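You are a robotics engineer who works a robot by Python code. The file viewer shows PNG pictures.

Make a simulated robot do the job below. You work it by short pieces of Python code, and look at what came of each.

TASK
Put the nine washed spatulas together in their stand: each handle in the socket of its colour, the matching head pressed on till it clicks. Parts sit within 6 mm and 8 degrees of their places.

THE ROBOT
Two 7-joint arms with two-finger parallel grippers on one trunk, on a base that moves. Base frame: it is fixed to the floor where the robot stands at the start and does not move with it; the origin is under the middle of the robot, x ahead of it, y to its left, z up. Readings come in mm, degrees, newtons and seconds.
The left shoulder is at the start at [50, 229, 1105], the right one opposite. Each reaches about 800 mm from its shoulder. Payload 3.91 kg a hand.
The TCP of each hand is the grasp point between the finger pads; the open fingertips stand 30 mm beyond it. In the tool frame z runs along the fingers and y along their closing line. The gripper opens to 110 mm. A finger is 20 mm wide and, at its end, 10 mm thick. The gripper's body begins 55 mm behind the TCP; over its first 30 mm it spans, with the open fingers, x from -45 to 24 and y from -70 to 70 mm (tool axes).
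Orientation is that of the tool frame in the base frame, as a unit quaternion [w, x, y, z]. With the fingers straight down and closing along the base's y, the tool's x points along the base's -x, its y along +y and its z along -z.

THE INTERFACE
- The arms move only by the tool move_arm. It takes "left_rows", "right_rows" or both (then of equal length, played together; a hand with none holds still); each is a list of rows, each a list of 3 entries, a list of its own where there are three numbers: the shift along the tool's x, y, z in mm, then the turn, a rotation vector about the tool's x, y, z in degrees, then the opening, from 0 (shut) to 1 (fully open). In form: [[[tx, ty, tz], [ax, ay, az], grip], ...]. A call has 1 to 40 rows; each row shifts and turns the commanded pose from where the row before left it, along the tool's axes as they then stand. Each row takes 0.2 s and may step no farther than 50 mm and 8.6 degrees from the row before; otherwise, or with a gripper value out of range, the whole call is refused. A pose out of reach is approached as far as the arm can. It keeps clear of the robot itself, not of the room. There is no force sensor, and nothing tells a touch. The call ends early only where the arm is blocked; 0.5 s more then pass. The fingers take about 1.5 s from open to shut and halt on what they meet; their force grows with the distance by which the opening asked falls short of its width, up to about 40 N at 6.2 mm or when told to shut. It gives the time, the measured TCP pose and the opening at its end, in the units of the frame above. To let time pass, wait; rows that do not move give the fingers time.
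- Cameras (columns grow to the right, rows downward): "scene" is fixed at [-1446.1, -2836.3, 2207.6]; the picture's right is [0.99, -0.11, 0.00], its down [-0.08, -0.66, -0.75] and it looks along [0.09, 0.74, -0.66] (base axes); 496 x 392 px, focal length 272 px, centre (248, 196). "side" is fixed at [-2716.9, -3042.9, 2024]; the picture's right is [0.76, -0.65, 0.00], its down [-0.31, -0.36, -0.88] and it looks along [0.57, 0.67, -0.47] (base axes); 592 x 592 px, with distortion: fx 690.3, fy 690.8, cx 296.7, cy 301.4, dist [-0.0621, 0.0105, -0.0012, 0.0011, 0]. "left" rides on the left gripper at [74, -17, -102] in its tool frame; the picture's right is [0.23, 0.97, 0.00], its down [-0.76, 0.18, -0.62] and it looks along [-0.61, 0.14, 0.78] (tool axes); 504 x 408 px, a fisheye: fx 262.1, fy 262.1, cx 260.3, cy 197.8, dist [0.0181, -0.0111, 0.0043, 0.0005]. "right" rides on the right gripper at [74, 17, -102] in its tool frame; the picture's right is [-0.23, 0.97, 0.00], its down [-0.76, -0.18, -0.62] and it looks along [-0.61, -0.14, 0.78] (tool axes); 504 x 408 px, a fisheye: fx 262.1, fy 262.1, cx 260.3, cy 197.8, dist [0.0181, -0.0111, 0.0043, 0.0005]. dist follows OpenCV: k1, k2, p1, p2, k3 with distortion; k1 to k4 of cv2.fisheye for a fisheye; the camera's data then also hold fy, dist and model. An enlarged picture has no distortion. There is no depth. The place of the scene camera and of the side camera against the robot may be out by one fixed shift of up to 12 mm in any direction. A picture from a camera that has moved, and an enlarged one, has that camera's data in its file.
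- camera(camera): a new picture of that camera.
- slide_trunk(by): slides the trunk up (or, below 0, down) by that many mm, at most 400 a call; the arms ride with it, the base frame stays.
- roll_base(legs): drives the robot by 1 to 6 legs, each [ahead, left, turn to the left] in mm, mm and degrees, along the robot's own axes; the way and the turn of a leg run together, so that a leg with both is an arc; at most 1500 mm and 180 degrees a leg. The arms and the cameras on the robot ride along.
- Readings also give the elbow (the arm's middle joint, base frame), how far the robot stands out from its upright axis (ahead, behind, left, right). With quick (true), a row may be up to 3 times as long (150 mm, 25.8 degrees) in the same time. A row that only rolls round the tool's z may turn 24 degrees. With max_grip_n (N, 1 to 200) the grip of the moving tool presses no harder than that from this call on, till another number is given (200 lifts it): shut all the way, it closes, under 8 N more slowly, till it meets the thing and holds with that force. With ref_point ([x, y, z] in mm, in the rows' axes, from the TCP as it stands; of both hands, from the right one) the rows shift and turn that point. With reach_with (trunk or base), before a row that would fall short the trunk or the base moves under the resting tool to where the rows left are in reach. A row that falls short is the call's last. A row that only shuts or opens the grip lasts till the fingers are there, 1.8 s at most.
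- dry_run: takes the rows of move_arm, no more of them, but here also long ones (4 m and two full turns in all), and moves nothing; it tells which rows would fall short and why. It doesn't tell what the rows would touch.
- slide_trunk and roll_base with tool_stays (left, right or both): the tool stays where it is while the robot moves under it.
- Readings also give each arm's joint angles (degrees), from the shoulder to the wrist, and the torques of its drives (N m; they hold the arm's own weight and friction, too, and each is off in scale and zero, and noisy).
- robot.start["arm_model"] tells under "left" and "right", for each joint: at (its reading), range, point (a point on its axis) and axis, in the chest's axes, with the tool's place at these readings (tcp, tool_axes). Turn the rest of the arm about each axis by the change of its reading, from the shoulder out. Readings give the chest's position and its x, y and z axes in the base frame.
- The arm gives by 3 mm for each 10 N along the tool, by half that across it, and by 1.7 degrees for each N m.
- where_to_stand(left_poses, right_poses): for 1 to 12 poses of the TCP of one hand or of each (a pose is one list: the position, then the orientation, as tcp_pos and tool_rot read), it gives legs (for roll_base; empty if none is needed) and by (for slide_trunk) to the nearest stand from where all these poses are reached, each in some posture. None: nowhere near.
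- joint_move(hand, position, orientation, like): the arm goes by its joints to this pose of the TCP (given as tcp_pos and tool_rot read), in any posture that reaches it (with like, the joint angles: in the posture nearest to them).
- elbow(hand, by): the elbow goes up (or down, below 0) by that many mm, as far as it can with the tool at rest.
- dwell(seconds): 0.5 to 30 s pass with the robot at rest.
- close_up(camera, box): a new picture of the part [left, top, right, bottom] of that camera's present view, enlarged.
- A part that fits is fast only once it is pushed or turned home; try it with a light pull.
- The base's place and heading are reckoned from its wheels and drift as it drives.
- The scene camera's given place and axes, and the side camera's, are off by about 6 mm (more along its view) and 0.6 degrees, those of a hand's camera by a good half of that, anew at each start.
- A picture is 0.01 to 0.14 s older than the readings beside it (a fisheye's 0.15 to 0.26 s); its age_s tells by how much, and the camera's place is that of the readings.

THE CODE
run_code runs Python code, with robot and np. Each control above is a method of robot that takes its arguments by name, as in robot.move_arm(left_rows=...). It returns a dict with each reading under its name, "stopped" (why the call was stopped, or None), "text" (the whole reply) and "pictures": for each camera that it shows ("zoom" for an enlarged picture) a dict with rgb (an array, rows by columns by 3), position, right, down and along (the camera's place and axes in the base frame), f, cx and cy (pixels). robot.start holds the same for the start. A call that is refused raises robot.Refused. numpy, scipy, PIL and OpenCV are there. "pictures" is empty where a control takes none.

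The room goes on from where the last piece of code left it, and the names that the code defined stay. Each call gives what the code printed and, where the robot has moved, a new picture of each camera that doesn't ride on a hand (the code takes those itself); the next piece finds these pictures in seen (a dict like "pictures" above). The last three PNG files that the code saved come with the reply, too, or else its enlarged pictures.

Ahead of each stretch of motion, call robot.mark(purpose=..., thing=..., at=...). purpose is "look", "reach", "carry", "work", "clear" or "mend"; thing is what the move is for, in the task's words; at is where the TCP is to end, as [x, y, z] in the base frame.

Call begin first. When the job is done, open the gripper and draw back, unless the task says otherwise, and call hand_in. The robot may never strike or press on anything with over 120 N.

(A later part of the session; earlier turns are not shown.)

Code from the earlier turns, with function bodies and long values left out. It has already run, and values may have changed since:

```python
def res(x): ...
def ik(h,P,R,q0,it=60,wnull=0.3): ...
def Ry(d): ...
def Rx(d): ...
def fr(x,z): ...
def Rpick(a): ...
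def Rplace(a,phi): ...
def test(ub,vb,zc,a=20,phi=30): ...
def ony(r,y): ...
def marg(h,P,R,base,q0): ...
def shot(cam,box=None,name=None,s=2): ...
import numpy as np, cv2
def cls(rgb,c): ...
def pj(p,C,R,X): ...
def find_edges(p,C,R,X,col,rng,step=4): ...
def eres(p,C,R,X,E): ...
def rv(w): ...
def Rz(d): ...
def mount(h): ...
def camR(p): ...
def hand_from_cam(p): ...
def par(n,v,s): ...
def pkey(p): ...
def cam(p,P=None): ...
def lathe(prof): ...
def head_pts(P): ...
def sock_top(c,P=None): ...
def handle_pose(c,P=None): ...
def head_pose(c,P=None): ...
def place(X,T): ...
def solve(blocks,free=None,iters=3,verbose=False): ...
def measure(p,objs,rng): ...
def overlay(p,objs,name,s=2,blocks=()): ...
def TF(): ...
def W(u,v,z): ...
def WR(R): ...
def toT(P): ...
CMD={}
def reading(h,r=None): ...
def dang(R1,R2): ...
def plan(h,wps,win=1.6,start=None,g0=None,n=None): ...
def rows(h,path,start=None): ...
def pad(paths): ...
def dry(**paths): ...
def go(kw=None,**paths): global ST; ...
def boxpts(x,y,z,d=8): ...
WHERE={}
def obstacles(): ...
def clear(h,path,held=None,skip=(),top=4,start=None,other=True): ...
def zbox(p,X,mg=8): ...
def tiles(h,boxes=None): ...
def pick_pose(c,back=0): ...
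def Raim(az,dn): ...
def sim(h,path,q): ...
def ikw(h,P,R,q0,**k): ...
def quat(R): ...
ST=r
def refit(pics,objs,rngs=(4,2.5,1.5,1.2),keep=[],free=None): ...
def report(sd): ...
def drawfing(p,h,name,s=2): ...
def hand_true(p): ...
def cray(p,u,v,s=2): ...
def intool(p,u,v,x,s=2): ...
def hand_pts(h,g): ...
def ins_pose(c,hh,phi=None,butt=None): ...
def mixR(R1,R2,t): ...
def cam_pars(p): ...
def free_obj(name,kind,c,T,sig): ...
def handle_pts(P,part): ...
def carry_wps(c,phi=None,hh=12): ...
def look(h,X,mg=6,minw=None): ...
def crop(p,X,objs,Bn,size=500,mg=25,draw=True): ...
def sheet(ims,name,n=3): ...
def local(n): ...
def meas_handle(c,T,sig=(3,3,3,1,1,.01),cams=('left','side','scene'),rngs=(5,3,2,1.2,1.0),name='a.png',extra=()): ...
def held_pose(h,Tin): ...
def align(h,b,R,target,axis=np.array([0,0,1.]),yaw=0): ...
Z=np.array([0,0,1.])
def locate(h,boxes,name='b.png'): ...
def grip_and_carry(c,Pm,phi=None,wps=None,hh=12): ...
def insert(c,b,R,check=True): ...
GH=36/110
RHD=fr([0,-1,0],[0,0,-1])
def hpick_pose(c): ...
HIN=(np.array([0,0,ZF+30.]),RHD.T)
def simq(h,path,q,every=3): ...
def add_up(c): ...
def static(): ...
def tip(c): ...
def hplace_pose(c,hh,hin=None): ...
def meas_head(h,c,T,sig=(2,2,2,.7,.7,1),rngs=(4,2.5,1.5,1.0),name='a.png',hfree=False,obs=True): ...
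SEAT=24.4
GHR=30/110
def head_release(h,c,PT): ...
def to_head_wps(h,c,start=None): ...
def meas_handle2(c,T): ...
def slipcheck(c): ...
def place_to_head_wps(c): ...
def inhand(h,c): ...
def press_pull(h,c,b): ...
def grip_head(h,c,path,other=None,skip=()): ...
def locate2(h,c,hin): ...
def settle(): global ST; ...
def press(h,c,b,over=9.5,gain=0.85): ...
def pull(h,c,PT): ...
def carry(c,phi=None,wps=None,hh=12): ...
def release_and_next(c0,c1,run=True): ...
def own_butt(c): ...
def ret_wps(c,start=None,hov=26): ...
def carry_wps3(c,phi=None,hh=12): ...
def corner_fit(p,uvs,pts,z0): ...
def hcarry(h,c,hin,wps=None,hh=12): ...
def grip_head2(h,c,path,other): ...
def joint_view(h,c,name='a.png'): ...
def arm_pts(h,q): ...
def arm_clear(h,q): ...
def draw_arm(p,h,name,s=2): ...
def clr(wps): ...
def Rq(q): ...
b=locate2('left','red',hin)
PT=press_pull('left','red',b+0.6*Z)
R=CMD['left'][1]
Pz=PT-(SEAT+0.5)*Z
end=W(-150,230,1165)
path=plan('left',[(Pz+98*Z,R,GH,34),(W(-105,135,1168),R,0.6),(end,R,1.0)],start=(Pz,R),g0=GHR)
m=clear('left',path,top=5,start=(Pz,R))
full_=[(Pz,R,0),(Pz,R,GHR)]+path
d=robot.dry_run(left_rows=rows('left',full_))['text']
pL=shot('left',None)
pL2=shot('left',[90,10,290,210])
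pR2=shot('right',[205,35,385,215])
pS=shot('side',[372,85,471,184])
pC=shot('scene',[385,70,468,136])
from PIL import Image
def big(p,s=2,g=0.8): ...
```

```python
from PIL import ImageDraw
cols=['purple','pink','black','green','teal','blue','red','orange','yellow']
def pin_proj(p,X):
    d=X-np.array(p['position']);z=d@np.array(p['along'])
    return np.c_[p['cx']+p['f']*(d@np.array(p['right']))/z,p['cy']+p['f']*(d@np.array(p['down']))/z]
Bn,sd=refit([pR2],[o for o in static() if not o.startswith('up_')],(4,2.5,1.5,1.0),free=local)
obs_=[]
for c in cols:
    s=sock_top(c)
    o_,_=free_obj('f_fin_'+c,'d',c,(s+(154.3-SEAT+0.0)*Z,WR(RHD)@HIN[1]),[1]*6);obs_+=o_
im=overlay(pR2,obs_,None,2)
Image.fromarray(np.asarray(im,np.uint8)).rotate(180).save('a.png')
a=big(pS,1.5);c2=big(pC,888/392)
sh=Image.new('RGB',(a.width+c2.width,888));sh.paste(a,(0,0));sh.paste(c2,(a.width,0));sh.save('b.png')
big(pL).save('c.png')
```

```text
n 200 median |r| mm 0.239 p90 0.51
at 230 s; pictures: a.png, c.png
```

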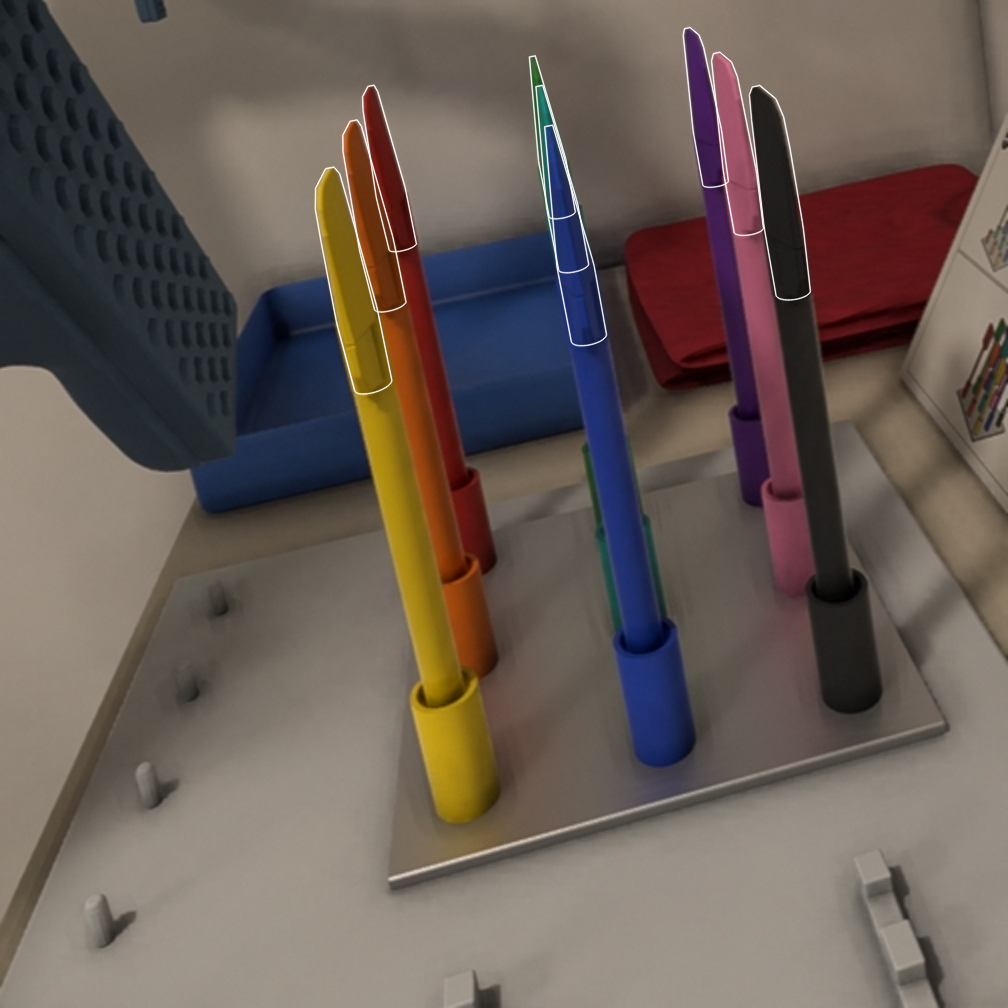

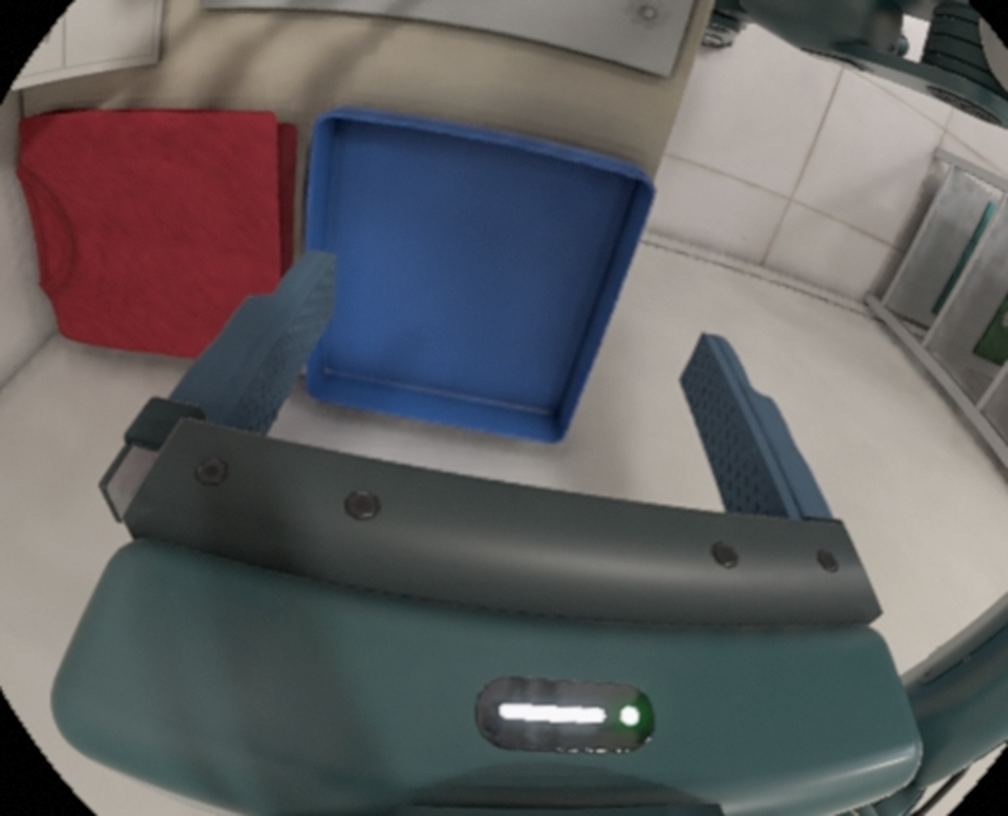

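```python
s0=robot.start['pictures'];s1=robot.camera(camera='side')['pictures']['side'];c1=robot.camera(camera='scene')['pictures']['scene']
def cut(p,b,s): return Image.fromarray(np.asarray(p['rgb'],np.uint8)).crop(b).resize(((b[2]-b[0])*s,(b[3]-b[1])*s),Image.LANCZOS)
out=Image.new('RGB',(1500,1020))
out.paste(cut(s0['side'],(320,20,570,220),3),(0,0));out.paste(cut(s1,(320,20,570,220),3),(750,0))
out.paste(cut(s0['scene'],(346,70,496,154),5),(0,600));out.paste(cut(c1,(346,70,496,154),5),(750,600));out.save('d.png')
sh.save('e.png')
```

```text
at 230 s; pictures: d.png
```

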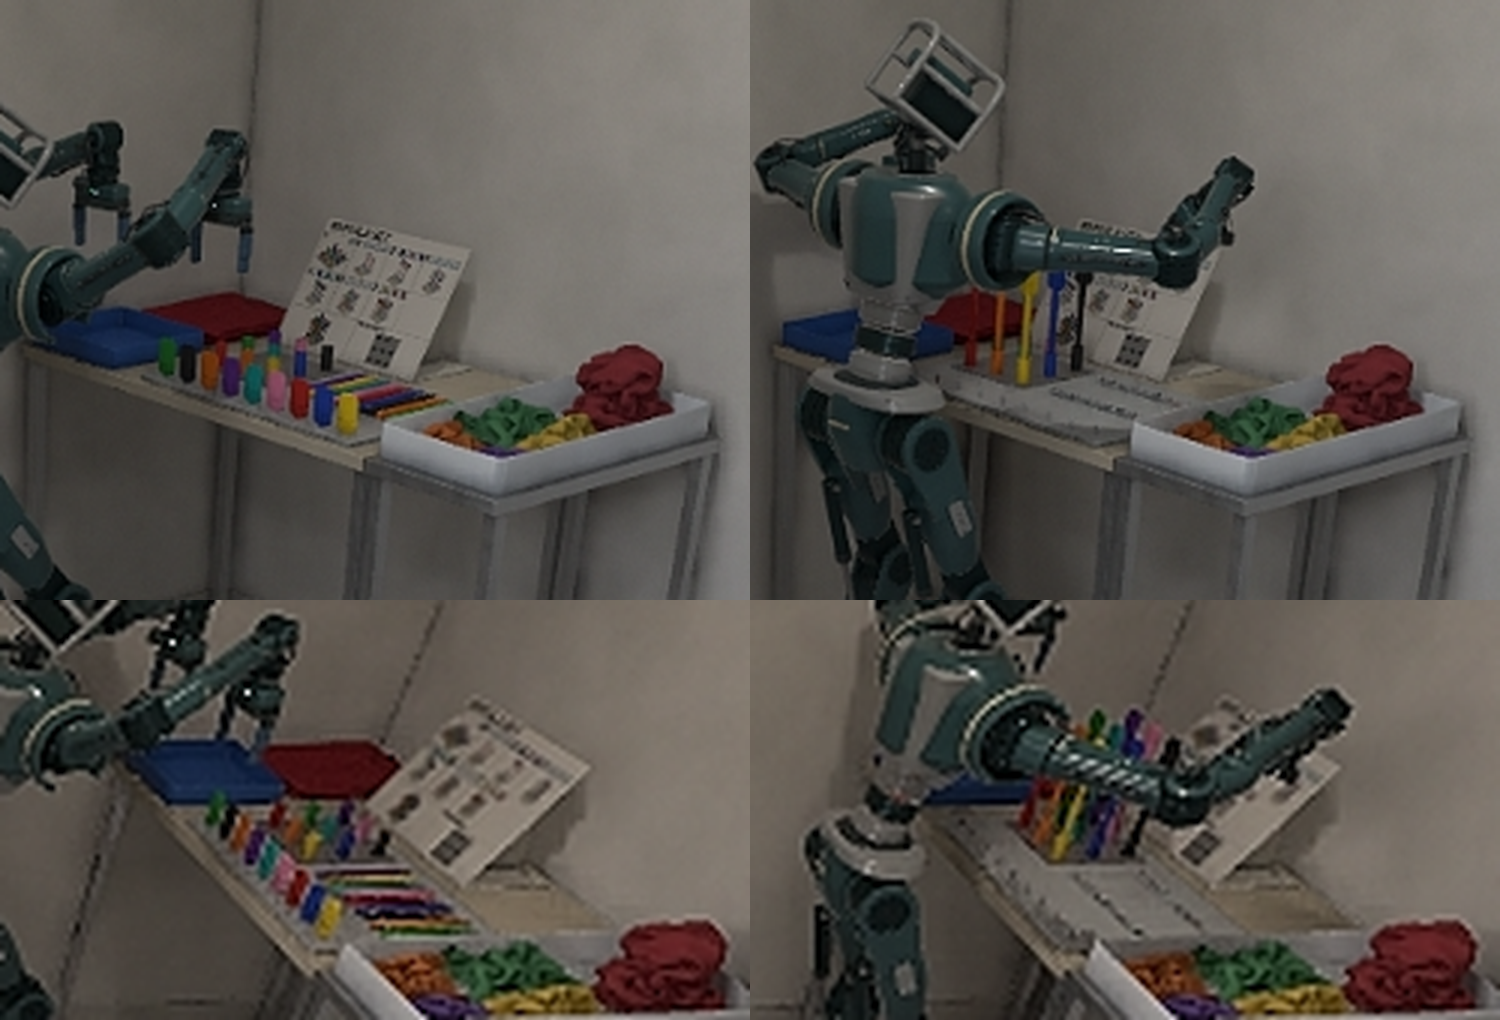

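Request:
hand_in()

```text
Handed in.
```

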